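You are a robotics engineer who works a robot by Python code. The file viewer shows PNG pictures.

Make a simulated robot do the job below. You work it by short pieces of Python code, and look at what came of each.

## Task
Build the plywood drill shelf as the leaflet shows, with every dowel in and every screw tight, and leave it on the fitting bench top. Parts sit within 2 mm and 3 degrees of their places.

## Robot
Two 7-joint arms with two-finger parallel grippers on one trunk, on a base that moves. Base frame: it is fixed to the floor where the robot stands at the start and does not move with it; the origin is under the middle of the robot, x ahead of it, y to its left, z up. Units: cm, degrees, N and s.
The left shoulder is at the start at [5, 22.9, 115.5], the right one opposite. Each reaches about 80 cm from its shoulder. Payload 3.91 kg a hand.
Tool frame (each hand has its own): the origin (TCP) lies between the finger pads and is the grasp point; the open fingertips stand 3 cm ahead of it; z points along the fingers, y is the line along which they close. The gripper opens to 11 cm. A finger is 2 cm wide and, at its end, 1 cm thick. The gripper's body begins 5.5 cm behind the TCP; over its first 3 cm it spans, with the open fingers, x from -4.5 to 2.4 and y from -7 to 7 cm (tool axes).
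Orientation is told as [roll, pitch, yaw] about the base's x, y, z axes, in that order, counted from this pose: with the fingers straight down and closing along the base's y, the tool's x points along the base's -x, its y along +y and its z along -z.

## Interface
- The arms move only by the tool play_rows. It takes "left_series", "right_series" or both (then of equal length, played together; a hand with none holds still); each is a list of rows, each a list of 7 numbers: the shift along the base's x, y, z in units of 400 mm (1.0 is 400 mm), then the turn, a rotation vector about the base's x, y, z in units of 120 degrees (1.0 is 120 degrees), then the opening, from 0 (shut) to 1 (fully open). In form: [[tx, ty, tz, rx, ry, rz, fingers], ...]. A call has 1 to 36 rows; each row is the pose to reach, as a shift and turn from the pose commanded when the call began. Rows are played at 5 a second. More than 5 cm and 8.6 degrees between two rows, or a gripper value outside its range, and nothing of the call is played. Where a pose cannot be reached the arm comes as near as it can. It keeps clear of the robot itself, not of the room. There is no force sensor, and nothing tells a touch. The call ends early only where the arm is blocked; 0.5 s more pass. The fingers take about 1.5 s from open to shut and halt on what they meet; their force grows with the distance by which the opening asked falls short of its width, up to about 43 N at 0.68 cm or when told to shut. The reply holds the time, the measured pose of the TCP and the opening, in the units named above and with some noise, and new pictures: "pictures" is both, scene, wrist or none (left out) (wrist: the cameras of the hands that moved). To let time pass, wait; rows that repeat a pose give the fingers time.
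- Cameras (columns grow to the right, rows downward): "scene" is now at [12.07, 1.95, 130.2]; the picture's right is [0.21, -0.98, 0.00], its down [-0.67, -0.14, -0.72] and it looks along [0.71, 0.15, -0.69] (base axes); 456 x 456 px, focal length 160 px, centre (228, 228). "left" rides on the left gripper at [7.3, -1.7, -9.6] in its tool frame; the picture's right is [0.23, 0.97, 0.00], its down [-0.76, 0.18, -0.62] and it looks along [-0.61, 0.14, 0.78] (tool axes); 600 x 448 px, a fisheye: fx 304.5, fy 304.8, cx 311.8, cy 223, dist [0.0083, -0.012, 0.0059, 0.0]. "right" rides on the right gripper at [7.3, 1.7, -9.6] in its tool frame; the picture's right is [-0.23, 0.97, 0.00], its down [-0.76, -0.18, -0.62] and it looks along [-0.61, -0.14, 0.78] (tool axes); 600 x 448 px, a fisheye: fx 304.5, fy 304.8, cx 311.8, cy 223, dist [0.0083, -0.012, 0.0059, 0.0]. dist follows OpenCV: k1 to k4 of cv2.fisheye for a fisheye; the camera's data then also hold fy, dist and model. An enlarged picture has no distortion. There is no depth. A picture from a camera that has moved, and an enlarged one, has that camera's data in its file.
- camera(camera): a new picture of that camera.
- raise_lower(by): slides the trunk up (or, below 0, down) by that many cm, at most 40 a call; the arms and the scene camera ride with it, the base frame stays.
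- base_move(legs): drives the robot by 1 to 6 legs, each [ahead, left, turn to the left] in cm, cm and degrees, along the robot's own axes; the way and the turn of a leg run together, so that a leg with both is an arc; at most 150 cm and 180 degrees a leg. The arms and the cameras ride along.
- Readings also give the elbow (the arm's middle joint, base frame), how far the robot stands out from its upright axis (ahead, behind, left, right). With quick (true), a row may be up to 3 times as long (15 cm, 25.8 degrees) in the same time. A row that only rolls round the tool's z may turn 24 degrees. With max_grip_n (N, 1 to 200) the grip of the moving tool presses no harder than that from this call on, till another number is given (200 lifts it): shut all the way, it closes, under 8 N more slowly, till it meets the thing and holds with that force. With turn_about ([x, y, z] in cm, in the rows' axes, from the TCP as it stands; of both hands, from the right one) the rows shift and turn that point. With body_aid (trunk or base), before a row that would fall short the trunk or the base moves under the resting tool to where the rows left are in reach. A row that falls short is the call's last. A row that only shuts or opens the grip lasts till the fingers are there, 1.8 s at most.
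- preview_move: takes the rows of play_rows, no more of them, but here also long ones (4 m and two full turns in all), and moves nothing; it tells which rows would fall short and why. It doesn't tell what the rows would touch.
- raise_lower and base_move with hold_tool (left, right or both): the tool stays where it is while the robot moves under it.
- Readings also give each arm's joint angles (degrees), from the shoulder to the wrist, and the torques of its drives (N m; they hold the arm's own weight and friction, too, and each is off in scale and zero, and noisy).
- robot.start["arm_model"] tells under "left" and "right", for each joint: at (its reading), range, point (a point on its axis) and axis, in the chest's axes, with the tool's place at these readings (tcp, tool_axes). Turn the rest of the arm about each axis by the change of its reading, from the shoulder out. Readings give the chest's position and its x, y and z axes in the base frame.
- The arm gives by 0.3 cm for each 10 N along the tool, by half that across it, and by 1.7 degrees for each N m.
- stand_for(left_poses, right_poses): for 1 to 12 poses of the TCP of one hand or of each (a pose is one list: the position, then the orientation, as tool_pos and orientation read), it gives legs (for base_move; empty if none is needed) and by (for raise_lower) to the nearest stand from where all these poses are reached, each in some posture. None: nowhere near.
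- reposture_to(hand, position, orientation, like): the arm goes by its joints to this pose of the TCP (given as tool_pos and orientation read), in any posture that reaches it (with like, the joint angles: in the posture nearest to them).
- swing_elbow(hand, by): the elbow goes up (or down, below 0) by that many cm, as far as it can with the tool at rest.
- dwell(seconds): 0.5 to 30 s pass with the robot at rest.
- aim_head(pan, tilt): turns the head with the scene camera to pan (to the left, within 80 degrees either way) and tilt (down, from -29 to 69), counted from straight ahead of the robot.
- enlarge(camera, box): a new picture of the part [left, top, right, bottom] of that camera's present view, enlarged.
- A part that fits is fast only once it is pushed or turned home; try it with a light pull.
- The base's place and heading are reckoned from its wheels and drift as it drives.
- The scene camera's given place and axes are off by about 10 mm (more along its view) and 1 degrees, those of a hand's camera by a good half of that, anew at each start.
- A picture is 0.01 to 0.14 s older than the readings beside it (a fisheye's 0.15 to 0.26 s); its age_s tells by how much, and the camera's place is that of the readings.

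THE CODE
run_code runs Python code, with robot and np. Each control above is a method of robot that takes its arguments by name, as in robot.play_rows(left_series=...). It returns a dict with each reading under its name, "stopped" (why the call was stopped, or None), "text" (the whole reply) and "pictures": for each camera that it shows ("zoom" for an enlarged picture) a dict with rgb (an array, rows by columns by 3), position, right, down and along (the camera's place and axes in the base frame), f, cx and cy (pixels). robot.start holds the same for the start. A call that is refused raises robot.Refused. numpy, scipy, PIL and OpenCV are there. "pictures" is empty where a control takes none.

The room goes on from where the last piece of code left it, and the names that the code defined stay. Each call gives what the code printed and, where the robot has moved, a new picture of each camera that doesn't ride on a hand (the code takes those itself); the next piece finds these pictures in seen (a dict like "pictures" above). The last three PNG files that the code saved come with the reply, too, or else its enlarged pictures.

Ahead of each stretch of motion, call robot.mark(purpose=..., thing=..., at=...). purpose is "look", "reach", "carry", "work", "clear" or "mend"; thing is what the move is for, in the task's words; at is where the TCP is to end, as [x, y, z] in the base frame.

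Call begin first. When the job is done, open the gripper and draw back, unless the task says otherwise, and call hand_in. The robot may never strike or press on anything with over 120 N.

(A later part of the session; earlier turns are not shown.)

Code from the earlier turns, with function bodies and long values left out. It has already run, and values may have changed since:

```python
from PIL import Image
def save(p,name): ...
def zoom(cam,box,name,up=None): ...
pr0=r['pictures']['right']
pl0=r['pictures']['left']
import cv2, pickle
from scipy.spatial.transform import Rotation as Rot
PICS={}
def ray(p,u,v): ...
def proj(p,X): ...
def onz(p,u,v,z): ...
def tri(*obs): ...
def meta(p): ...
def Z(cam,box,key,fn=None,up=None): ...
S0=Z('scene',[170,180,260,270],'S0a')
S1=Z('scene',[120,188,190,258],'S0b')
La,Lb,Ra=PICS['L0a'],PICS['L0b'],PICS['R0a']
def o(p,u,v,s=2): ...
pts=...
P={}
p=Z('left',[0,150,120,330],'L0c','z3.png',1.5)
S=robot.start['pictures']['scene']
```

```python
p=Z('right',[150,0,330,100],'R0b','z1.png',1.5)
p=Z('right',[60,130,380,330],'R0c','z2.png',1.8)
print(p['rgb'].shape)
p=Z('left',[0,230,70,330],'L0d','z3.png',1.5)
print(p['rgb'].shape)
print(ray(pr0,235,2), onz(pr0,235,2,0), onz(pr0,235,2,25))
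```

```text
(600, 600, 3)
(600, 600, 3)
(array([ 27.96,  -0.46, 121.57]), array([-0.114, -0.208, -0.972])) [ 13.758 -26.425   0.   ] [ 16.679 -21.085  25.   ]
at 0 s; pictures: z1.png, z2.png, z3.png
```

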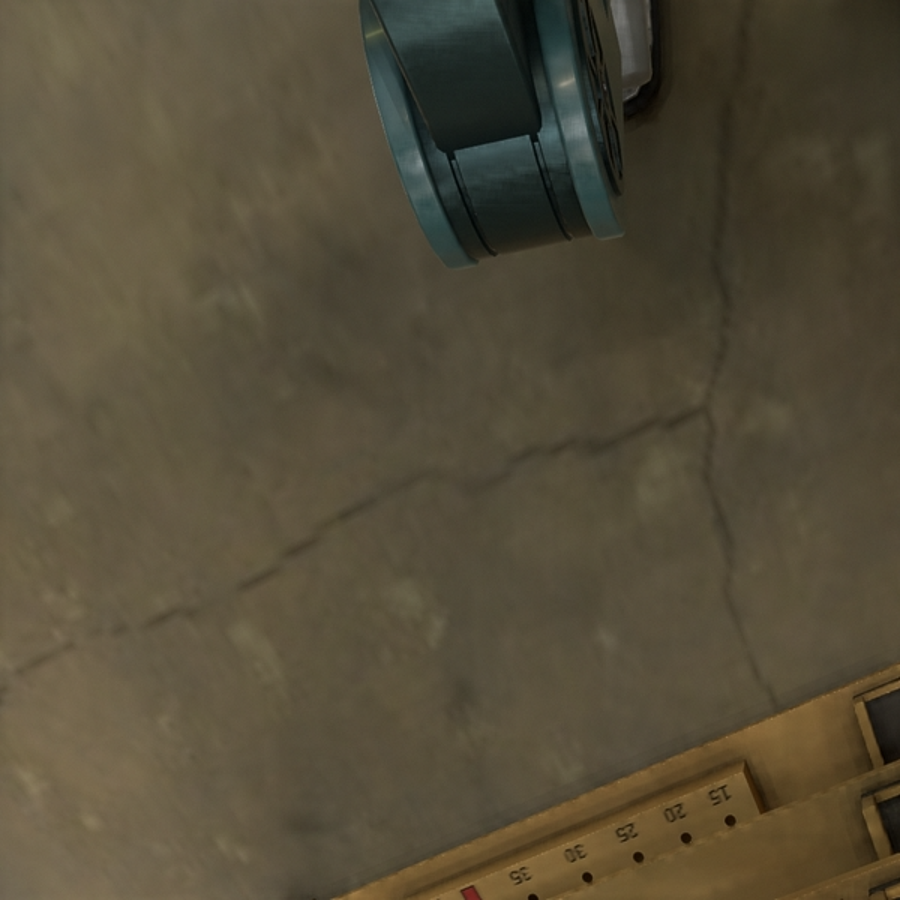

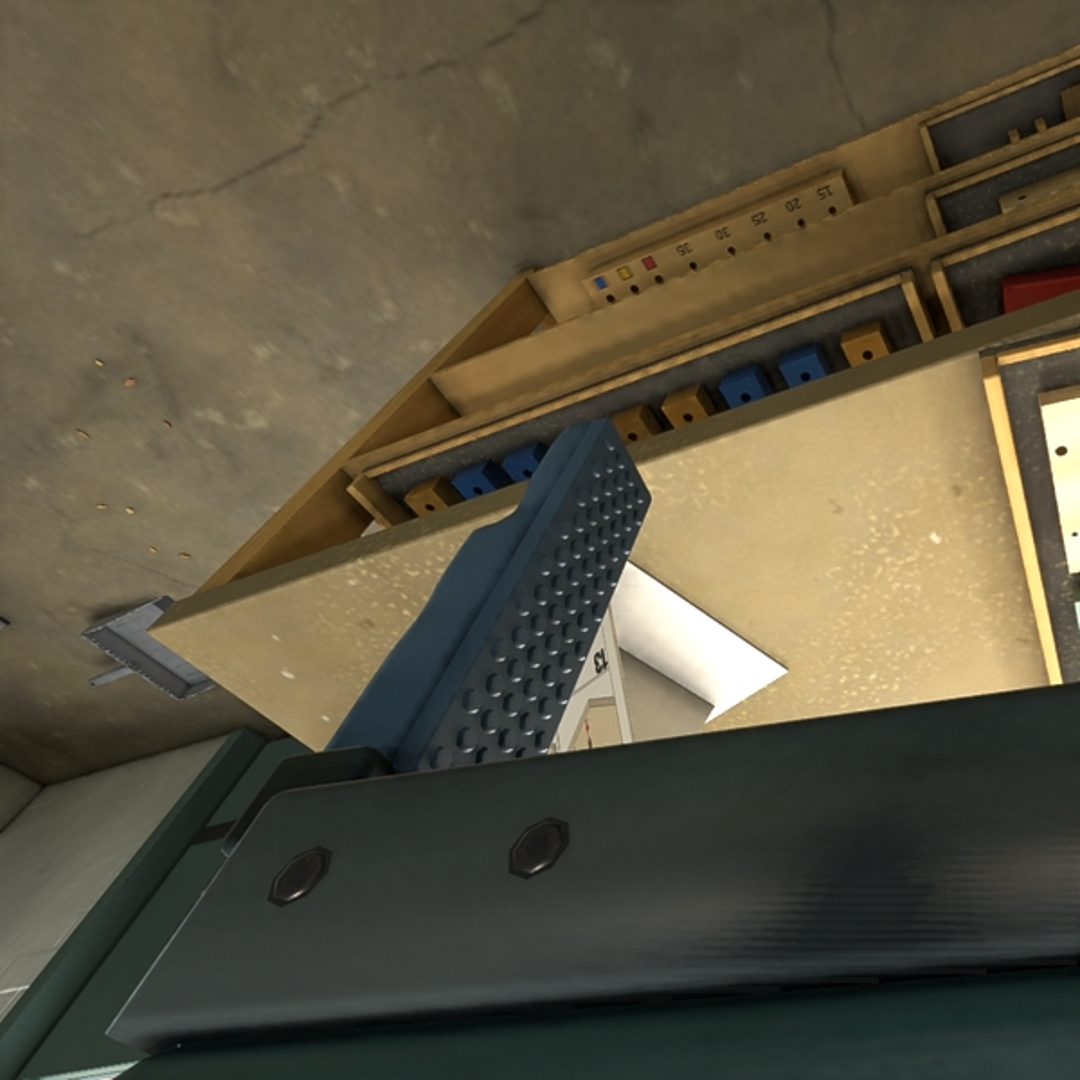

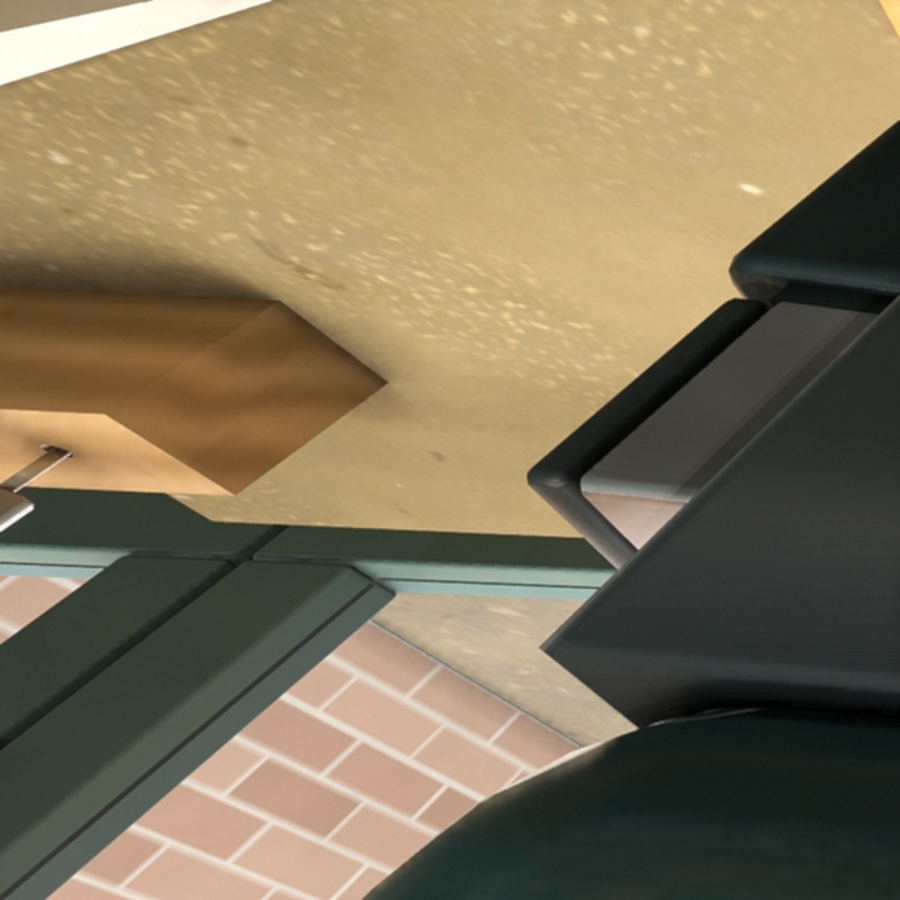

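```python
p=PICS['R0b']
for n,(u,v) in {'tipL':(447,267),'tipR':(623,236),'basecorner':(660,95),'basecorner2':(630,118)}.items():
    print(n,[onz(p,u/1.5,v/1.5,z).round(1) for z in (0,20,50,70)])
p=PICS['L0d']
for n,(u,v) in {'rackFL':(278,302),'rackBL':(388,383),'rackF':(0,287),'benchback':(212,521),'benchback2':(580,538)}.items(): print(n,onz(p,u/1.5,v/1.5,79))
c=onz(p,278/1.5,302/1.5,79)
for z in (84,86,88,90): print(z,onz(p,105/1.5,413/1.5,z),onz(p,233/1.5,494/1.5,z),onz(p,57/1.5,452/1.5,z))
p=PICS['R0c']
for n,(u,v) in {'foot':(788,671),'foot2':(628,562),'edgeR':(148,631),'edge2':(980,352),'trayc':(983,378)}.items(): print(n,onz(p,u/1.8,v/1.8,79))
for n,(u,v) in {'legR':(527,270),'lowshelf':(1070,50)}.items(): print(n,onz(p,u/1.8,v/1.8,0),onz(p,u/1.8,v/1.8,15))
p=PICS['S0e']
for z in (96,98,100,102,104): print(z,onz(p,297/2,264/2,z),onz(p,555/2,266/2,z))
p=PICS['S0d']
for z in (100,102,104,106,108): print(z,onz(p,733/2,133/2,z),onz(p,385/2,187/2,z))
p=Z('left',[200,0,420,60],'tmp','z1.png',1.5)
p=Z('right',[200,0,420,60],'tmp','z2.png',1.5)
p=Z('scene',[0,228,228,456],'tmp','z3.png',1.5)
```

```text
tipL [array([ 14.4, -28.8,   0. ]), array([ 16.6, -24.2,  20. ]), array([ 20. , -17.2,  50. ]), array([ 22.2, -12.5,  70. ])]
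tipR [array([ 15.9, -14.1,   0. ]), array([ 17.9, -11.8,  20. ]), array([20.9, -8.5, 50. ]), array([22.9, -6.2, 70. ])]
basecorner [array([ 9. , -8.6,  0. ]), array([12.1, -7.3, 20. ]), array([16.8, -5.3, 50. ]), array([19.9, -3.9, 70. ])]
basecorner2 [array([  9.6, -11.3,   0. ]), array([12.6, -9.5, 20. ]), array([17.2, -6.8, 50. ]), array([20.2, -5. , 70. ])]
rackFL [101.1   -40.268  79.   ]
rackBL [107.712 -39.128  79.   ]
rackF [102.91  -53.136  79.   ]
benchback [126.398 -58.645  79.   ]
benchback2 [123.519 -37.581  79.   ]
84 [104.511 -44.384  84.   ] [111.571 -43.417  84.   ] [109.04  -49.358  84.   ]
86 [100.517 -39.608  86.   ] [107.18  -38.695  86.   ] [104.792 -44.302  86.   ]
88 [ 96.524 -34.832  88.   ] [102.788 -33.974  88.   ] [100.543 -39.245  88.   ]
90 [ 92.531 -30.055  90.   ] [ 98.397 -29.252  90.   ] [ 96.295 -34.189  90.   ]
foot [ 75.461 -20.827  79.   ]
foot2 [ 61.04  -28.485  79.   ]
edgeR [ 59.136 -68.998  79.   ]
edge2 [50.151 -0.43  79.   ]
trayc [51.932 -0.536 79.   ]
legR [ 60.454 -68.681   0.   ] [ 56.444 -60.264  15.   ]
lowshelf [49.618 18.827  0.   ] [46.946 16.447 15.   ]
96 [112.854 -47.598  96.   ] [114.588 -56.63   96.   ]
98 [106.96  -44.701  98.   ] [108.592 -53.204  98.   ]
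100 [101.066 -41.803 100.   ] [102.597 -49.778 100.   ]
102 [ 95.172 -38.906 102.   ] [ 96.602 -46.353 102.   ]
104 [ 89.279 -36.008 104.   ] [ 90.607 -42.927 104.   ]
100 [108.27  -70.447 100.   ] [ 84.736 -27.467 100.   ]
102 [101.899 -65.652 102.   ] [ 79.924 -25.519 102.   ]
104 [ 95.528 -60.858 104.   ] [ 75.111 -23.571 104.   ]
106 [ 89.157 -56.063 106.   ] [ 70.299 -21.623 106.   ]
108 [ 82.786 -51.269 108.   ] [ 65.487 -19.675 108.   ]
at 0 s; pictures: z1.png, z2.png, z3.png
```

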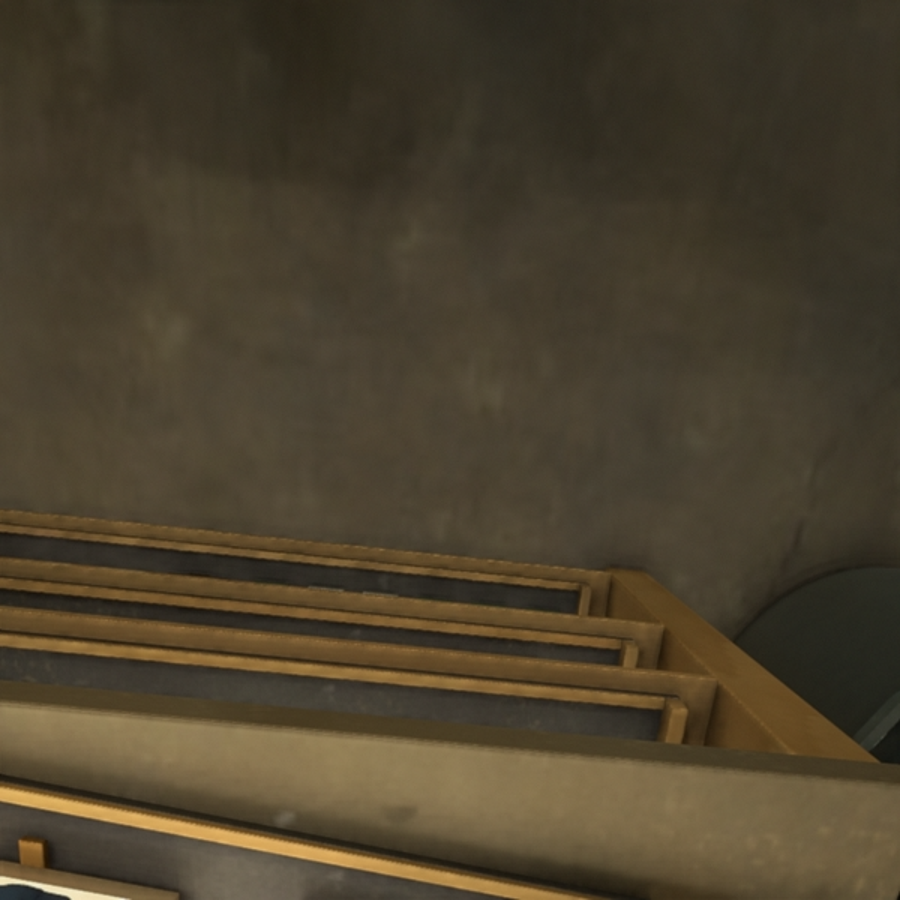

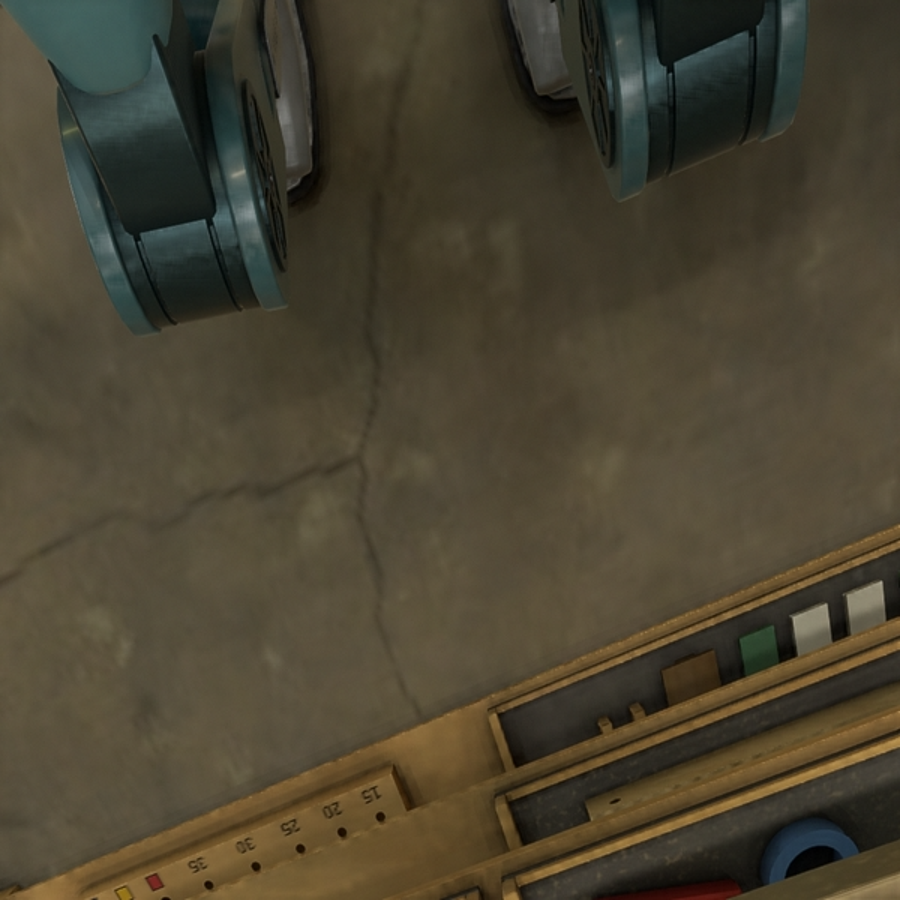

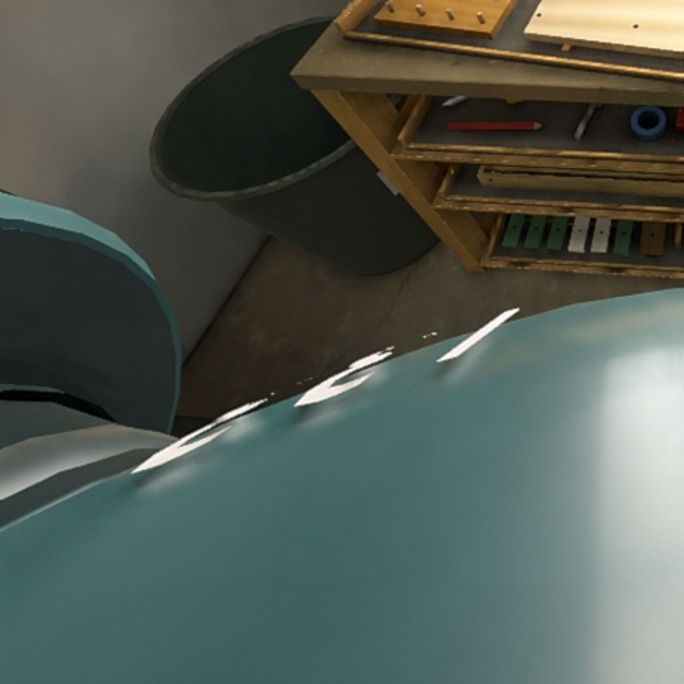

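```python
AM=robot.start['arm_model']
def fk(h,q,full=False):
    m=AM[h]; R=np.eye(3); t=np.zeros(3); pts=[];axs=[]
    for i in range(7):
        a=np.array(m['axis'][i]); a=a/np.linalg.norm(a); p=np.array(m['point'][i])
        pts.append(R@p+t); axs.append(R@a)
        Ri=Rot.from_rotvec(a*np.radians(q[i]-m['at'][i])).as_matrix()
        t=R@(p-Ri@p)+t; R=R@Ri
    T=R@np.array(m['tcp'])+t; Rt=R@np.array(m['tool_axes']).T
    return (T,Rt,np.array(pts),np.array(axs)) if full else (T,Rt)
def ik(h,p,R,q0,it=60,null=0.15):
    q=np.array(q0,float); rg=np.array(AM[h]['range']); mid=rg.mean(1); half=(rg[:,1]-rg[:,0])/2
    for k in range(it):
        T,Rt,pts,axs=fk(h,q,True)
        e=np.r_[p-T,20*Rot.from_matrix(R@Rt.T).as_rotvec()]
        J=np.vstack([np.cross(axs,T-pts).T,20*axs.T])
        Ji=J.T@np.linalg.inv(J@J.T+1.0*np.eye(6))
        dq=Ji@e
        if k<it-10: dq=dq+(np.eye(7)-Ji@J)@(-null*((q-mid)/half)**3)
        n=np.abs(dq).max()
        if n>0.3: dq*=0.3/n
        q=np.clip(q+np.degrees(dq),rg[:,0],rg[:,1])
    T,Rt=fk(h,q); return q,np.linalg.norm(p-T),np.degrees(np.linalg.norm(Rot.from_matrix(R@Rt.T).as_rotvec()))
R0=np.diag([-1.,1,-1])
def Rrpy(rpy): return Rot.from_euler('xyz',rpy,degrees=True).as_matrix()@R0
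def rpy(R): return Rot.from_matrix(R@R0.T).as_euler('xyz',degrees=True)
def Rz(a): return Rot.from_euler('z',a,degrees=True).as_matrix()
def Rax(ax,a): ax=np.array(ax,float); return Rot.from_rotvec(ax/np.linalg.norm(ax)*np.radians(a)).as_matrix()
# bench edge from left camera
for (u,v) in [(0,103),(50,95),(200,82),(300,85),(400,96),(446,109)]: print(onz(pl0,u,v,79))
p=Z('left',[330,60,480,160],'tmp','z1.png',1.5)
PICS['L0e']=p
p=Z('left',[100,130,260,300],'L0f','z2.png',1.5)
p=Z('right',[420,130,600,290],'R0f','z3.png',1.5)
```

```text
[ 49.88  -17.589  79.   ]
[48.275 -1.337 79.   ]
[44.672 27.369 79.   ]
[42.825 40.936 79.   ]
[40.776 54.409 79.   ]
[40.364 61.715 79.   ]
at 0 s; pictures: z1.png, z2.png, z3.png
```

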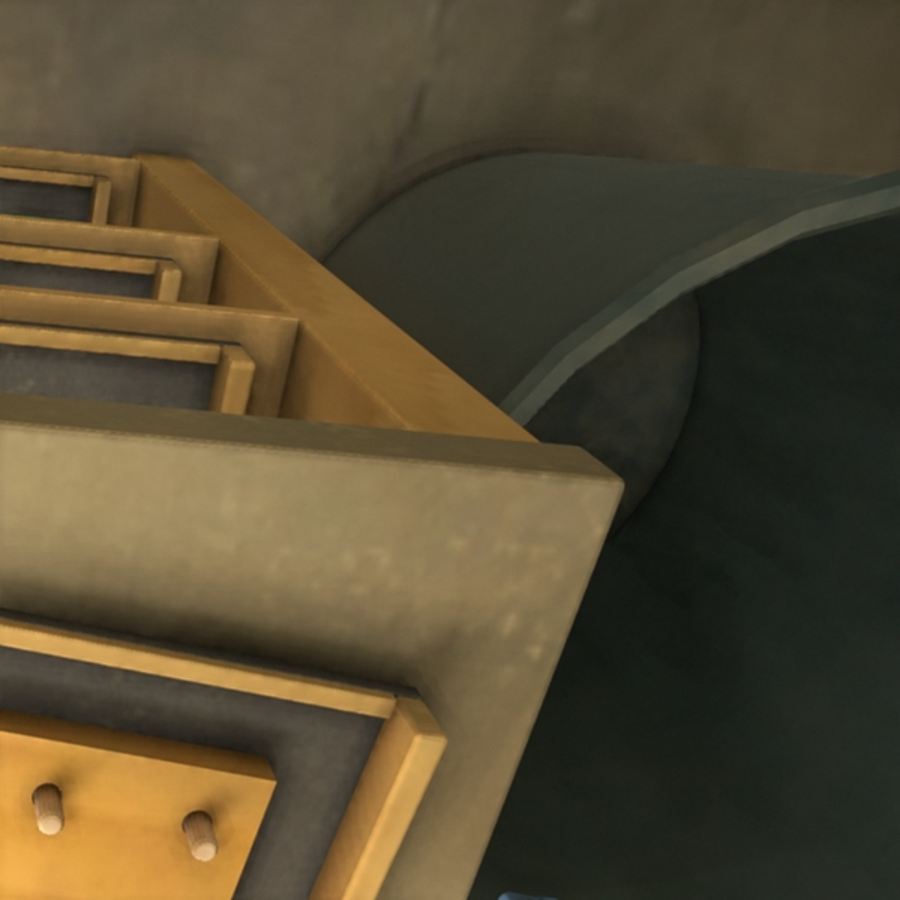

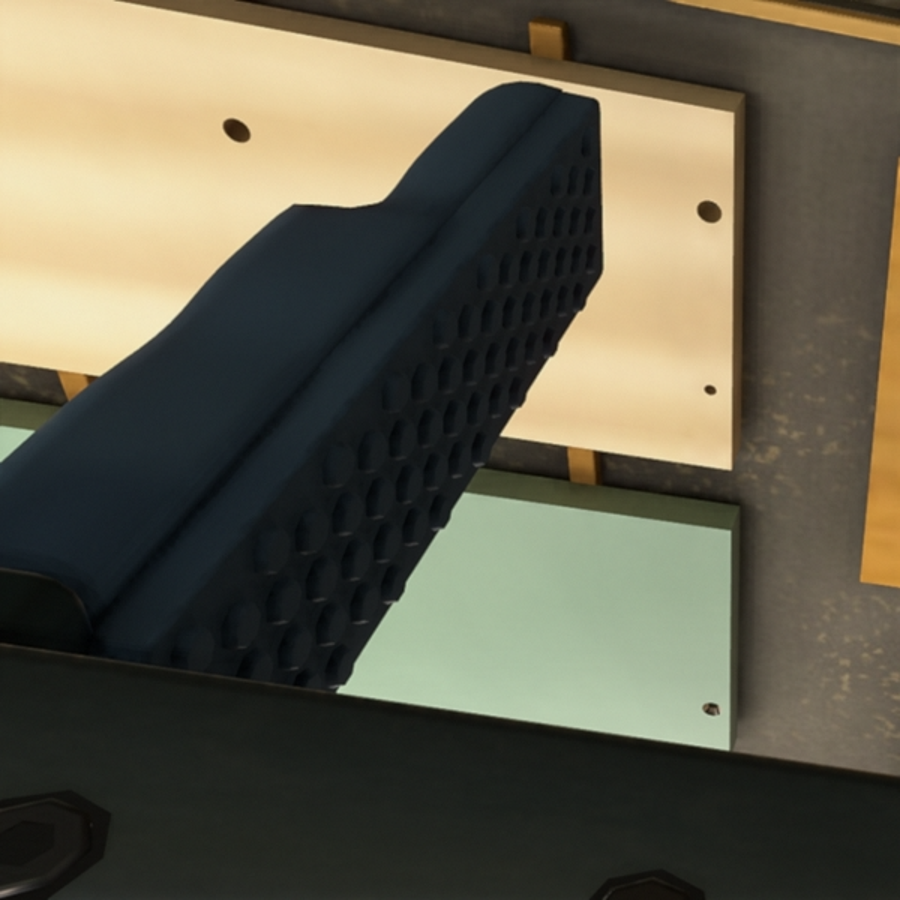

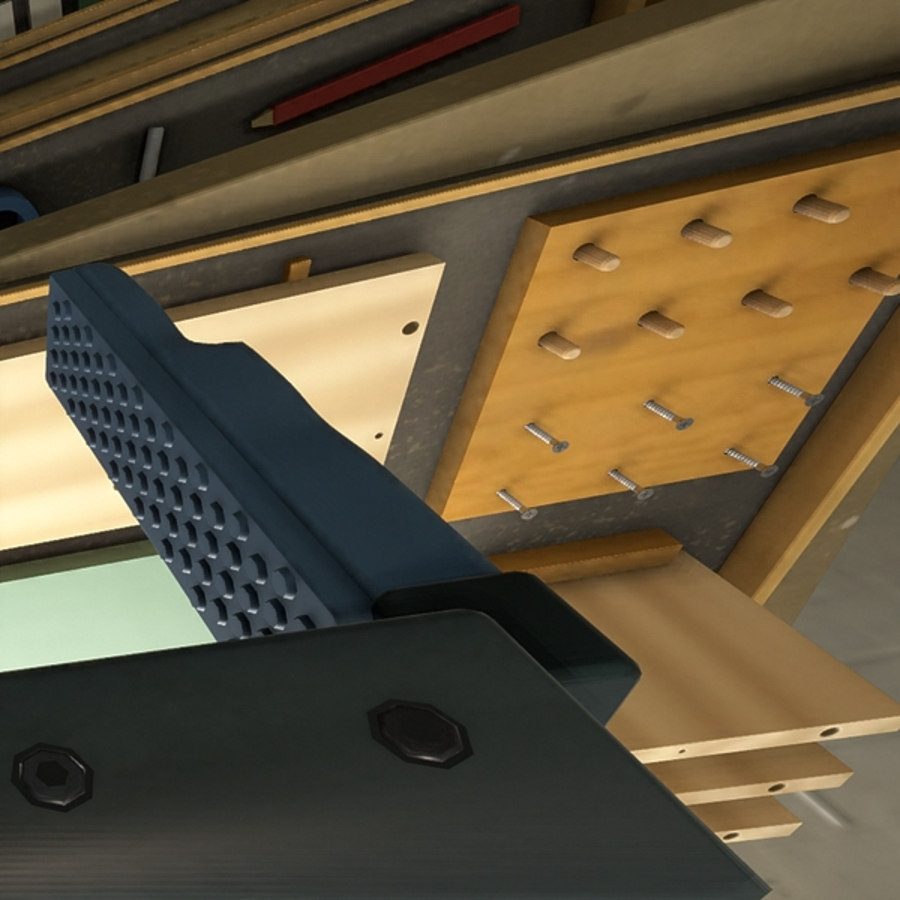

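```python
p=Z('left',[150,120,220,190],'Lf1',None); p=Z('left',[400,170,470,240],'Lf2',None)
p=Z('right',[165,170,235,240],'Rf1',None); p=Z('right',[415,125,485,195],'Rf2',None)
def sheet(keys,fn,gain=1.0,gamma=1.0,cols=2):
    ims=[(255*np.clip((PICS[k]['rgb']/255.)**gamma*gain,0,1)).astype(np.uint8) for k in keys]
    h=max(i.shape[0] for i in ims); w=max(i.shape[1] for i in ims)
    rows=(len(ims)+cols-1)//cols
    out=np.zeros((rows*h,cols*w,3),np.uint8)
    for n,i in enumerate(ims): out[n//cols*h:n//cols*h+i.shape[0],n%cols*w:n%cols*w+i.shape[1]]=i
    Image.fromarray(out).save(fn)
sheet(['Lf1','Lf2','Rf1','Rf2'],'z1.png',gamma=0.6)
r=robot.camera(camera='left'); print(r.keys())
import inspect
print([a for a in dir(robot) if not a.startswith('_')])
for k in ['Lf1','Rf1']: print({a:(np.array(b).tolist()) for a,b in meta(PICS[k]).items() if a!='rd'})
```

```text
dict_keys(['stopped', 'text', 'taken', 'pictures'])
['Refused', 'start']
{'position': [33.65, 40.37, 119.49], 'right': [-0.2269, 0.9739, 0.0006], 'down': [0.7618, 0.1772, 0.6231], 'along': [0.6067, 0.1418, -0.7822], 'f': 1989.6, 'cx': 1220.2, 'cy': 799.4, 'age_s': 0.216, 'cam': 'left'}
{'position': [27.96, -0.46, 121.57], 'right': [0.2289, 0.9735, -0.0001], 'down': [0.7613, -0.1789, 0.6233], 'along': [0.6068, -0.1428, -0.7819], 'f': 2219.8, 'cx': 1172.1, 'cy': 444.1, 'age_s': 0.192, 'cam': 'right'}
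at 0 s; pictures: z1.png
```

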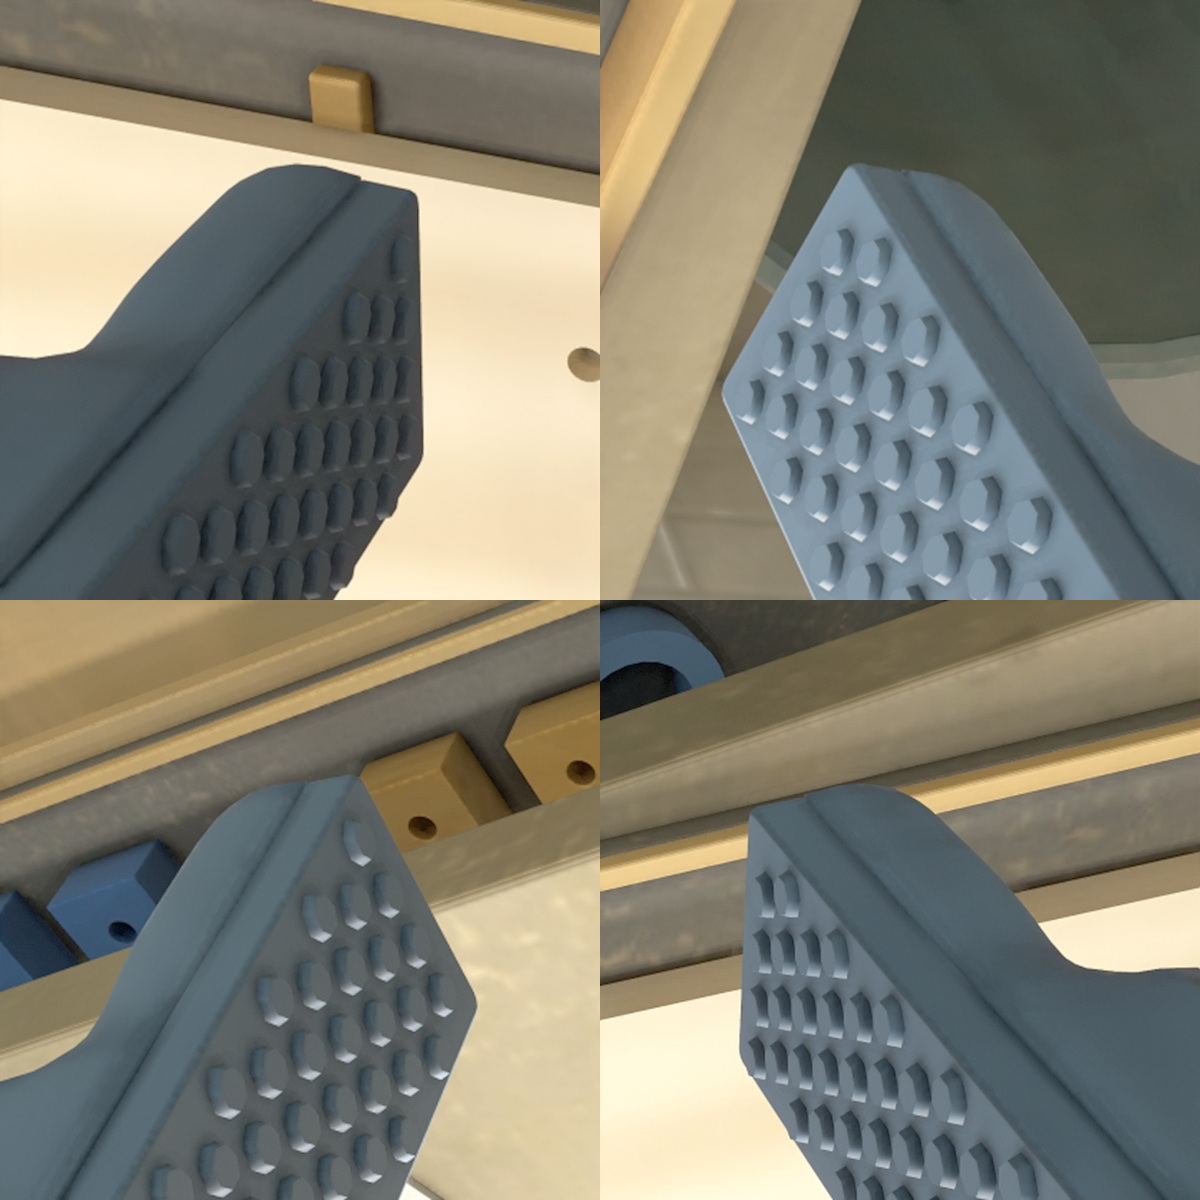

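```python
st=robot.start
def toolpose(rd,h): return np.array(rd[h+'_tool_pos'],float),Rrpy(rd[h+'_orientation'])
def camR(p): 
    M=np.array([p['right'],p['down'],p['along']],float).T; U,_,Vt=np.linalg.svd(M); return U@Vt
for h,k in (('left','Lf1'),('right','Rf1')):
    T,R=toolpose(st,h); p=PICS[k]
    print(h,R.T@(p['position']-T)); print((R.T@camR(p)).T)
FING={'left':[('Lf1',417,190,1,-1),('Lf1',424,462,-1,-1),('Lf2',253,159,1,1),('Lf2',120,395,-1,1)],
'right':[('Rf1',357,172,1,-1),('Rf1',479,406,-1,-1),('Rf2',151,208,1,1),('Rf2',139,460,-1,1)]}
for h in FING:
    T,R=toolpose(st,h)
    for k,u,v,sx,sy in FING[h]:
        o_,d=ray(PICS[k],u,v); o_=R.T@(o_-T); d=R.T@d
        print(h,sx,sy,o_+d*(3-o_[2])/d[2])
# finger side profile on plane x=+1
T,R=toolpose(st,'left')
for u,v in [(598,101),(563,91),(520,82),(480,98),(430,150),(385,202),(340,208),(295,206),(220,265),(165,330),(80,390),(0,460)]:
    o_,d=ray(PICS['L0f'],u/1.5,v/1.5); o_=R.T@(o_-T); d=R.T@d
    print((o_+d*(1-o_[0])/d[0]).round(2))
```

```text
left [ 7.36 -1.56 -9.57]
[[ 0.227  0.974 -0.001]
 [-0.762  0.177 -0.623]
 [-0.607  0.142  0.782]]
right [ 7.303  1.704 -9.737]
[[-0.227  0.974  0.002]
 [-0.762 -0.176 -0.624]
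 [-0.607 -0.143  0.782]]
left 1 -1 [ 1.355 -5.507  3.   ]
left -1 -1 [-0.684 -5.495  3.   ]
left 1 1 [1.365 6.055 3.   ]
left -1 1 [-0.694  6.065  3.   ]
right 1 -1 [ 0.911 -5.412  3.   ]
right -1 -1 [-1.111 -5.441  3.   ]
right 1 1 [0.804 6.053 3.   ]
right -1 1 [-1.225  6.034  3.   ]
[ 1.   -5.73  3.67]
[ 1.   -6.1   3.73]
[ 1.   -6.54  3.72]
[ 1.   -6.73  3.17]
[ 1.   -6.72  1.91]
[ 1.   -6.67  0.85]
[ 1.   -6.93  0.61]
[ 1.   -7.24  0.5 ]
[ 1.   -7.3  -0.55]
[ 1.   -7.2  -1.48]
[ 1.   -7.29 -2.29]
[ 1.   -7.3  -3.08]
at 0 s; pictures: none, as the robot has not moved
```

```python
from scipy.spatial.transform import Slerp
CMD={}; RD={}; LOG=[]
def upd(r):
    for k,v in r.items():
        if k not in('pictures',): RD[k]=v
    LOG.append({k:v for k,v in r.items() if k not in('pictures','text')})
    return r
def sync(h):
    p,R=toolpose(RD,h); CMD[h]=[p,R,CMD[h][2] if h in CMD else 1.0]
upd(robot.start); sync('left'); sync('right')
def ang(Ra,Rb): return np.degrees(np.linalg.norm(Rot.from_matrix(Rb@Ra.T).as_rotvec()))
def rep(hs=('left','right')):
    print('t',RD['time'],'stopped',RD['stopped'],'base',RD['robot x, y, heading'],'chest z',RD['chest position'][2])
    for h in hs:
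        p,R=toolpose(RD,h)
        print(h,p,RD[h+'_orientation'],'w',RD[h+'_width'],'err',(p-CMD[h][0]).round(2),np.degrees(Rot.from_matrix(R@CMD[h][1].T).as_rotvec()).round(2),'\n    q',RD[h+'_joint angles'],'elbow',RD[h+'_elbow'])
def interp(a,b,s):
    rv=Rot.from_matrix(b[1]@a[1].T).as_rotvec()
    return [a[0]+(b[0]-a[0])*s,Rot.from_rotvec(rv*s).as_matrix()@a[1],a[2]+(b[2]-a[2])*s]
def mkpath(h,wps,v=3.5,w=7.0,smooth=1,start=None,n=None):
    # wps: (pos,R,open[,v[,w]]); None keeps the value. Returns poses, one a row
    pts=[start or CMD[h]]; T=[0]
    for wp in wps:
        a=pts[-1]; b=[a[0] if wp[0] is None else np.array(wp[0],float),a[1] if len(wp)<2 or wp[1] is None else wp[1],a[2] if len(wp)<3 or wp[2] is None else wp[2]]
        vv=wp[3] if len(wp)>3 else v; ww=wp[4] if len(wp)>4 else w
        T.append(T[-1]+max(np.linalg.norm(b[0]-a[0])/vv,ang(a[1],b[1])/ww,abs(b[2]-a[2])/0.15,1e-3)); pts.append(b)
    T=np.array(T); N=n or int(np.ceil(T[-1]+smooth))
    def at(t):
        t=min(max(t,0),T[-1]); i=min(np.searchsorted(T,t,side='right')-1,len(pts)-2)
        return interp(pts[i],pts[i+1],(t-T[i])/(T[i+1]-T[i]))
    out=[]; sc=T[-1]/max(N-smooth,1e-6)
    for k in range(1,N+1):
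        if smooth==0: out.append(at(k*sc)); continue
        ss=[at((k-smooth*f)*sc) for f in np.linspace(0,1,7)]
        out.append([np.mean([s[0] for s in ss],0),Rot.from_matrix([s[1] for s in ss]).mean().as_matrix(),float(np.mean([s[2] for s in ss]))])
    out[-1]=pts[-1]
    return out
def torows(h,poses):
    p0,R0_,_=CMD[h]; rows=[]; prev=np.zeros(3)
    for p,R,g in poses:
        rv=Rot.from_matrix(R@R0_.T).as_rotvec(); n=np.linalg.norm(rv)
        if n>1e-6:
            alt=rv*(1-2*np.pi/n)
            if np.linalg.norm(alt-prev)<np.linalg.norm(rv-prev): rv=alt
        prev=rv
        rows.append([float(x) for x in (p-p0)/40]+[float(x) for x in np.degrees(rv)/120]+[float(min(max(g,0),1))])
    return rows
def play(left=None,right=None,**kw):
    S={h:list(s) for h,s in (('left',left),('right',right)) if s}
    N=max(len(s) for s in S.values())
    for h in S: S[h]+= [S[h][-1]]*(N-len(S[h]))
    kw.setdefault('pictures','none')
    nch=int(np.ceil(N/36)); step=int(np.ceil(N/nch))
    for i in range(0,N,step):
        r=upd(robot.play_rows(**{h+'_series':torows(h,S[h][i:i+step]) for h in S},**kw))
        for h in S: CMD[h]=list(S[h][i:i+step][-1])
        LOG[-1]['cmd']={h:list(CMD[h]) for h in CMD}
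        if r['stopped']:
            print('STOPPED',r['stopped']); print(r['text'])
            for h in S: sync(h)
            return r
    return r
def preview(left=None,right=None):
    S={h:list(s) for h,s in (('left',left),('right',right)) if s}
    N=max(len(s) for s in S.values())
    for h in S: S[h]+= [S[h][-1]]*(N-len(S[h]))
    idx=np.unique(np.linspace(0,N-1,min(N,36)).round().astype(int))
    r=robot.preview_move(**{h+'_series':torows(h,[S[h][i] for i in idx]) for h in S}); return r['text']
def drive(x,y,hd,**kw):
    x0,y0,h0=RD['robot x, y, heading']; th=np.radians(hd-h0)
    d=(Rz(-h0-(hd-h0)/2)@np.array([x-x0,y-y0,0]))[:2]/np.sinc(th/2/np.pi)
    r=upd(robot.base_move(legs=[[float(d[0]),float(d[1]),float(hd-h0)]],**kw)); sync('left'); sync('right'); return r
def mark(purpose,thing,at): robot.mark(purpose=purpose,thing=thing,at=[float(round(a,1)) for a in at])
mark('reach','base board',[58.5,28,85])
r=drive(21.5,0,10); print(r['text'])
```

```text
time: 6.1
left_tool_pos: [53.13, 48.15, 109.99]
left_orientation: [0.0, 0.0, 9.5]
left_width: 11.01
left_joint angles: [-18.1, 120.4, 20.2, 98.5, 118.4, -85.4, 17.5]
left_joint torques: [7.61, 9.19, 5.5, -2.97, -0.04, -0.11, -0.14]
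left_elbow: [23.2, 50.61, 130.21]
right_tool_pos: [54.87, 3.53, 111.94]
right_orientation: [0.0, 0.0, 9.4]
right_width: 10.98
right_joint angles: [102.6, 18.8, -74.2, 106.5, -72.4, 105.1, -88.2]
right_joint torques: [9.96, 0.66, 7.85, -0.43, 0.04, 0.02, 0.03]
right_elbow: [58.73, -25.17, 122.34]
trunk travel left (down, up): [-37.5, 12.8]
robot x, y, heading: [19.81, 0.18, 9.4]
stands out: [45.5, 29.5, 56.2, 37.0]
chest position: [19.8, 0.07, 115.5]
chest axes: [[0.9862, 0.1653, 0.0], [-0.1653, 0.9862, 0.0], [0.0, 0.0, 1.0]]
head pan, tilt: [12.0, 43.5]
stopped in leg 1: the robot was blocked (the scanner: something stands in the base's way); the commanded pose is now the measured one
at 6 s; pictures: scene
```

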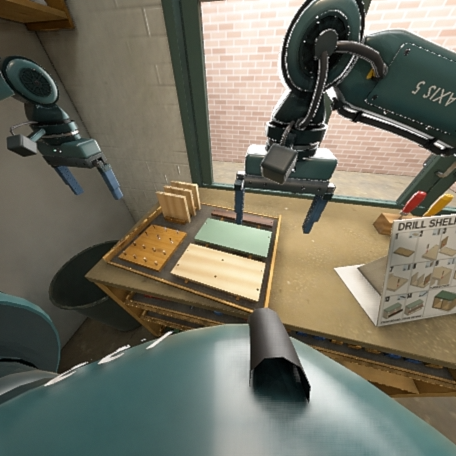

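```python
PICS['S1']=seen['scene']; print(meta(seen['scene']))
p=Z('scene',[370,180,456,266],'S1rack','z1.png',2)
r=robot.camera(camera='left'); PICS['L1']=r['pictures']['left']; print(meta(PICS['L1']))
r=robot.camera(camera='right'); PICS['R1']=r['pictures']['right']; print(meta(PICS['R1']))
sheet(['L1','R1'],'z2.png')
Z('scene',[165,200,285,320],'S1a'); Z('scene',[110,175,210,275],'S1b'); sheet(['S1a','S1b'],'z3.png')
```

```text
{'position': array([ 31.3 ,   3.91, 130.2 ]), 'right': array([ 0.367, -0.93 ,  0.   ]), 'down': array([-0.641, -0.253, -0.725]), 'along': array([ 0.674,  0.266, -0.689]), 'f': 159.5, 'cx': 228.0, 'cy': 228.0, 'age_s': 0.076}
{'position': array([ 46.35,  45.26, 119.45]), 'right': array([-0.385,  0.923, -0.   ]), 'down': array([0.722, 0.301, 0.624]), 'along': array([ 0.576,  0.24 , -0.782]), 'f': 304.5, 'cx': 311.8, 'cy': 223.0, 'fy': 304.8, 'dist': array([ 0.008, -0.012,  0.006,  0.   ]), 'model': 'fisheye', 'age_s': 0.212}
{'position': array([ 47.46,   4.11, 121.47]), 'right': array([ 0.064,  0.998, -0.   ]), 'down': array([ 0.78 , -0.05 ,  0.623]), 'along': array([ 0.622, -0.04 , -0.782]), 'f': 304.5, 'cx': 311.8, 'cy': 223.0, 'fy': 304.8, 'dist': array([ 0.008, -0.012,  0.006,  0.   ]), 'model': 'fisheye', 'age_s': 0.187}
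at 6 s; pictures: z1.png, z2.png, z3.png
```

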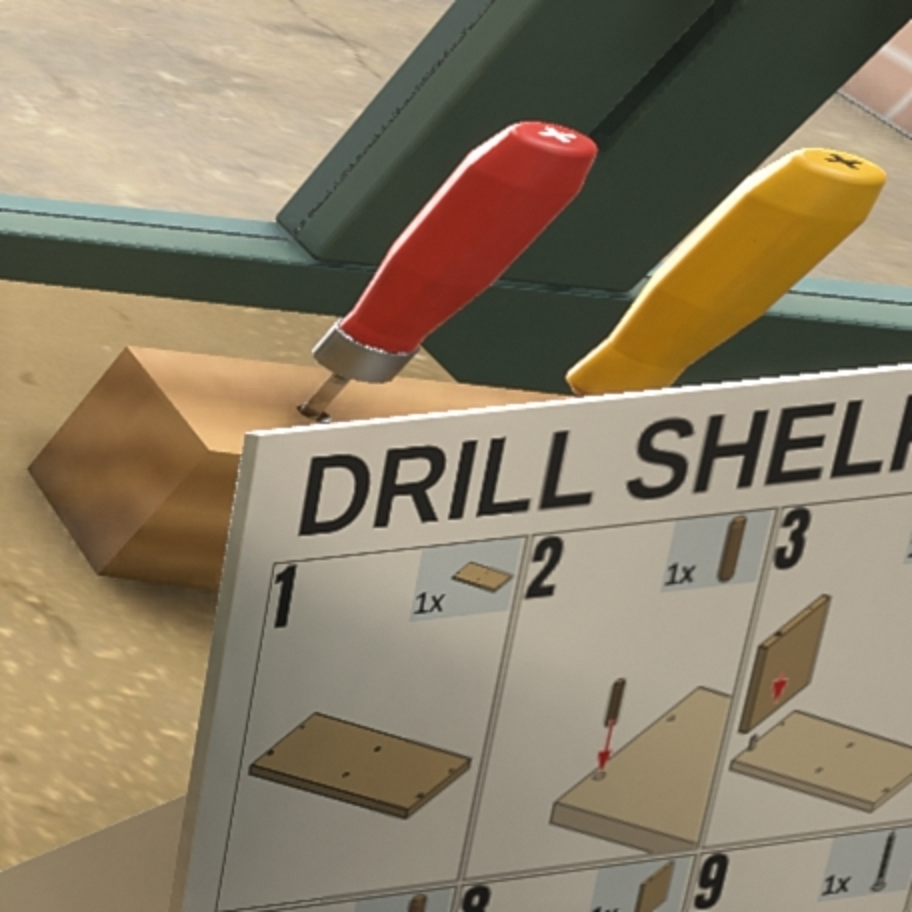

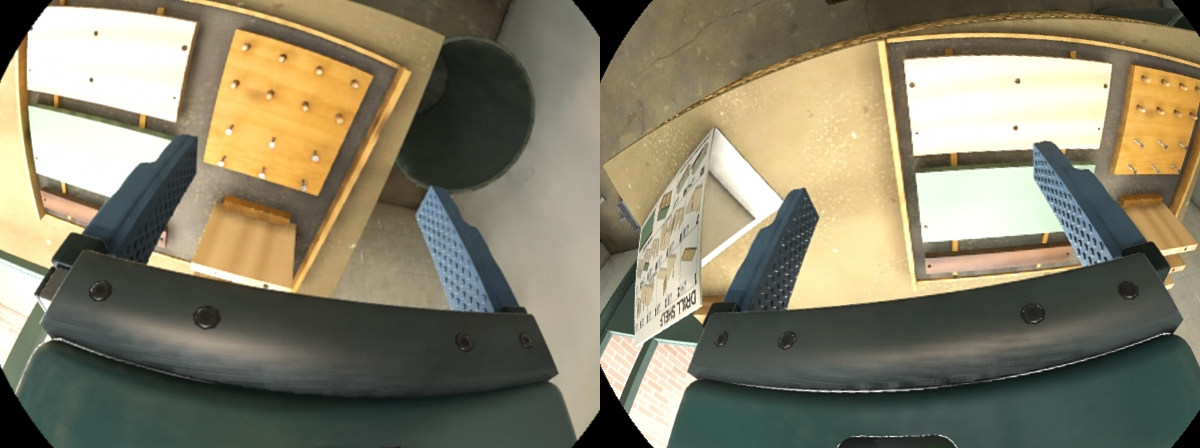

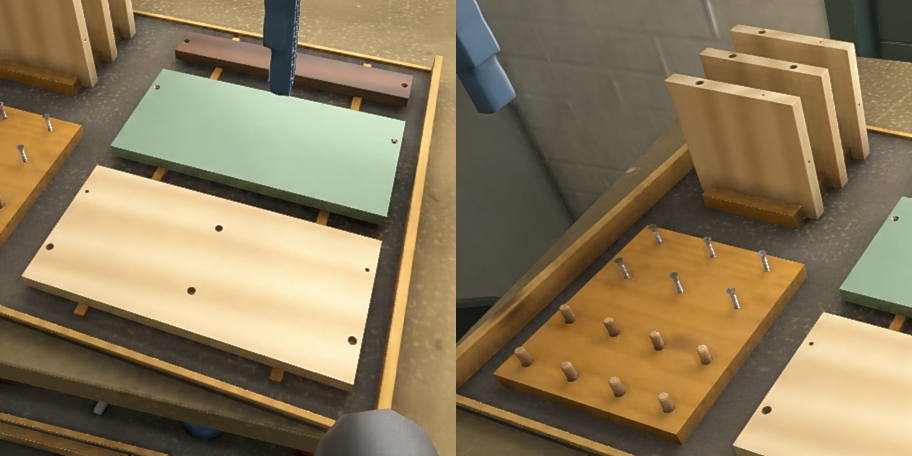

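```python
from scipy.ndimage import map_coordinates, gaussian_filter
from scipy.optimize import least_squares
from PIL import ImageDraw
CORR={c:np.zeros(6) for c in('left','right','scene')}   # shift (cm) and turn (deg) in the camera's axes
def corr(p,c=None):
    c=CORR[p['cam']] if c is None else c
    R=camR(p); q=dict(p); q['position']=np.array(p['position'])+R@c[:3]
    R2=R@Rot.from_rotvec(np.radians(c[3:])).as_matrix()
    q['right'],q['down'],q['along']=R2[:,0],R2[:,1],R2[:,2]; return q
SHOT=[0]; STAND=[1]
def full(cam):
    p=robot.camera(camera=cam)['pictures'][cam]; p['cam']=cam; p['t']=RD['time']; p['stand']=STAND[0]; return p
def zat(cam,X,half=None,key=None,f=None):
    f=f or full(cam); u,v=proj(corr(f),X)[0]; H,W=f['rgb'].shape[:2]
    half=half or (38 if cam=='scene' else 50)
    u=min(max(u,half),W-half); v=min(max(v,half),H-half)
    p=Z(cam,[round(u-half),round(v-half),round(u+half),round(v+half)],key or 'tmp'); p['t']=RD['time']; p['stand']=STAND[0]; p.pop('rd',None); return p
def chan(p,kind):
    a=p['rgb'].astype(float)
    if kind=='gray': return a.mean(2)
    if kind=='sat': return 255*(a[...,0]-a[...,2])/(a.sum(2)/3+20)
    if kind=='blue': return a[...,2]
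    if kind=='red': return a[...,0]
def samp(im,uv): return map_coordinates(im,[uv[...,1]-0.5,uv[...,0]-0.5],order=1,mode='nearest')
def basis(n):
    n=np.array(n,float); n/=np.linalg.norm(n); a=np.cross(n,[0,1,0] if abs(n[1])<0.9 else [1,0,0]); a/=np.linalg.norm(a); return a,np.cross(n,a),n
def fitcircle(p,X,r,n=(0,0,1),kind='gray',pol=1,search=0.9,raw=False,sig=0.8):
    q=p if raw else corr(p); im=gaussian_filter(chan(p,kind),sig); a,b,n=basis(n); X=np.array(X,float)
    th=np.linspace(0,2*np.pi,48,endpoint=False); D=np.outer(np.cos(th),a)+np.outer(np.sin(th),b)
    if search>0:
        g=np.arange(-search,search+1e-6,min(0.05,r/4)); G=np.array([(i,j) for i in g for j in g]); C=X+G[:,:1]*a+G[:,1:]*b
        Dd=D[::3]
        s=lambda rr: samp(im,proj(q,(C[:,None]+rr*Dd[None]).reshape(-1,3))).reshape(len(C),-1)
        df=pol*(s(r*1.3)-s(r*0.7)); sc=np.percentile(df,25,axis=1)+0.5*df.mean(1); X=C[np.argmax(sc)]
    for it in range(3):
        wd=0.45 if it==0 else 0.25
        rr=np.linspace(r*(1-wd),r*(1+wd),41)
        pr=samp(im,proj(q,(X+rr[None,:,None]*D[:,None]).reshape(-1,3))).reshape(48,41)
        gr=pol*np.gradient(gaussian_filter(pr,(0,1.5),mode='nearest'),axis=1); i=np.clip(gr.argmax(1),1,39); k=np.arange(48)
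        den=gr[k,i-1]-2*gr[k,i]+gr[k,i+1]; off=np.clip(0.5*(gr[k,i-1]-gr[k,i+1])/np.where(np.abs(den)<1e-9,-1e-9,den),-1,1)
        re=rr[i]+off*(rr[1]-rr[0]); E=np.stack([re*np.cos(th),re*np.sin(th)],1); w=np.clip(gr[k,i]/max(np.median(gr[k,i]),1e-6),0,1)
        s=least_squares(lambda x:w*(np.linalg.norm(E-x[:2],axis=1)-x[2]),[0,0,r],loss='cauchy',f_scale=0.01)
        X=X+s.x[0]*a+s.x[1]*b; r=s.x[2]
    uv=proj(q,X)[0]
    return dict(X=X,r=r,uv=uv,res=float(np.median(np.abs(s.fun))),ring=proj(q,X+r*D),p=p)
def crops(fits,fn,size=150,cols=8,names=None,pad=2.2):
    rows=(len(fits)+cols-1)//cols; out=Image.new('RGB',(min(cols,len(fits))*size,rows*size))
    for i,f in enumerate(fits):
        u,v=f['uv']; h=max(np.ptp(f['ring'],axis=0).max()*pad/2,6); s=size/(2*h)
        im=Image.fromarray(f['p']['rgb']).transform((size,size),Image.AFFINE,(1/s,0,u-h,0,1/s,v-h),Image.BICUBIC); d=ImageDraw.Draw(im)
        for x,y in (f['ring'][::2]-[u-h,v-h])*s: d.ellipse([x-1,y-1,x+1,y+1],fill=(255,0,0))
        if names: d.text((2,2),names[i],fill=(0,0,255))
        out.paste(im,(i%cols*size,i//cols*size))
    out.save(fn)
OBS=[]
def addobs(name,f,sig=0.02): OBS.append(dict(name=name,p=meta(f['p']),uv=np.array(f['uv']),sig=sig))
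# first guess of the features
ey=Rz(2)@[0,1,0]; ex=Rz(2)@[1,0,0]
F0={'dR':(P['dR'],.4),'sR':(P['sR'],.2),'dL':(P['dL'],.4),'sL':(P['sL'],.2),'dMf':((P['dR']+P['dL'])/2,.4),'dMb':((P['sR']+P['sL'])/2,.4)}
F0['gL']=(P['sL']+16*ex,.37); F0['gR']=(P['sR']+16*ex,.37)
for j in range(2):
    for i in range(3): F0['sc%d'%(3*j+i)]=(P['sc0']+6*i*ey+4.6*j*ex,.37)
def grab(cam,names,F,search=1.2,fn=None,add=True,**kw):
    f=full(cam); fits=[];nm=[]
    for n in names:
        X,r=F[n][:2]; p=zat(cam,X,f=f)
        k=dict(kind='sat') if n.startswith('sc') else {}
        k.update(kw)
        ft=fitcircle(p,X,r,search=search,**k); ft['name']=n; fits.append(ft)
        print(cam,n,ft['X'],'r %.3f res %.3f'%(ft['r'],ft['res']))
    if fn: crops(fits,fn,names=[f['name'] for f in fits])
    return fits
fl=grab('left',['dR','sR','dL','sL','dMf','dMb','gR']+['sc%d'%i for i in range(6)],F0,fn='z1.png',search=1.5)
fr=grab('right',['dR','sR','dL','sL','dMf','dMb','gR']+['sc%d'%i for i in range(6)],F0,fn='z2.png',search=1.5)
fs=grab('scene',['dR','sR','dL','sL','dMf','dMb','gR','gL']+['sc%d'%i for i in range(6)],F0,fn='z3.png',search=1.5)
```

```text
left dR [55.804  3.595 81.844] r 0.371 res 0.010
left sR [62.735  3.887 81.836] r 0.166 res 0.017
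left dL [54.741 31.683 81.604] r 0.386 res 0.003
left sL [61.714 31.953 81.567] r 0.206 res 0.003
left dMf [55.276 17.603 81.724] r 0.359 res 0.014
left dMb [62.219 17.867 81.701] r 0.378 res 0.007
left gR [79.507  4.611 81.836] r 0.382 res 0.012
left sc0 [63.164 40.82  83.605] r 0.394 res 0.002
left sc1 [62.923 46.685 83.605] r 0.395 res 0.002
left sc2 [62.698 52.582 83.605] r 0.394 res 0.002
left sc3 [68.057 40.987 83.605] r 0.393 res 0.003
left sc4 [67.837 46.889 83.605] r 0.396 res 0.001
left sc5 [67.496 52.897 83.605] r 0.392 res 0.004
right dR [56.375  3.603 81.844] r 0.386 res 0.002
right sR [63.271  3.828 81.836] r 0.209 res 0.004
right dL [55.566 31.869 81.604] r 0.386 res 0.004
right sL [62.53  32.138 81.567] r 0.205 res 0.005
right dMf [55.983 17.675 81.724] r 0.388 res 0.003
right dMb [62.905 17.907 81.701] r 0.389 res 0.003
right gR [80.062  4.35  81.836] r 0.395 res 0.010
right sc0 [64.067 40.486 83.605] r 0.350 res 0.014
right sc1 [63.885 46.397 83.605] r 0.349 res 0.014
right sc2 [63.7   52.336 83.605] r 0.360 res 0.009
right sc3 [68.968 40.644 83.605] r 0.353 res 0.009
right sc4 [68.812 46.558 83.605] r 0.348 res 0.009
right sc5 [68.128 51.593 83.605] r 0.193 res 0.011
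scene dR [55.995  3.66  81.844] r 0.375 res 0.005
scene sR [62.956  3.994 81.836] r 0.184 res 0.013
scene dL [54.614 32.165 81.604] r 0.364 res 0.011
scene sL [61.574 32.47  81.567] r 0.158 res 0.014
scene dMf [55.304 17.912 81.724] r 0.372 res 0.004
scene dMb [62.262 18.231 81.701] r 0.363 res 0.009
scene gR [79.722  4.788 81.836] r 0.349 res 0.029
scene gL [78.382 33.15  81.567] r 0.356 res 0.028
scene sc0 [62.812 40.9   83.605] r 0.340 res 0.010
scene sc1 [62.466 46.751 83.605] r 0.344 res 0.019
scene sc2 [62.152 52.602 83.605] r 0.324 res 0.018
scene sc3 [66.21  39.497 83.605] r 0.210 res 0.009
scene sc4 [66.607 45.975 83.605] r 0.209 res 0.016
scene sc5 [66.278 51.901 83.605] r 0.250 res 0.014
at 6 s; pictures: z1.png, z2.png, z3.png
```

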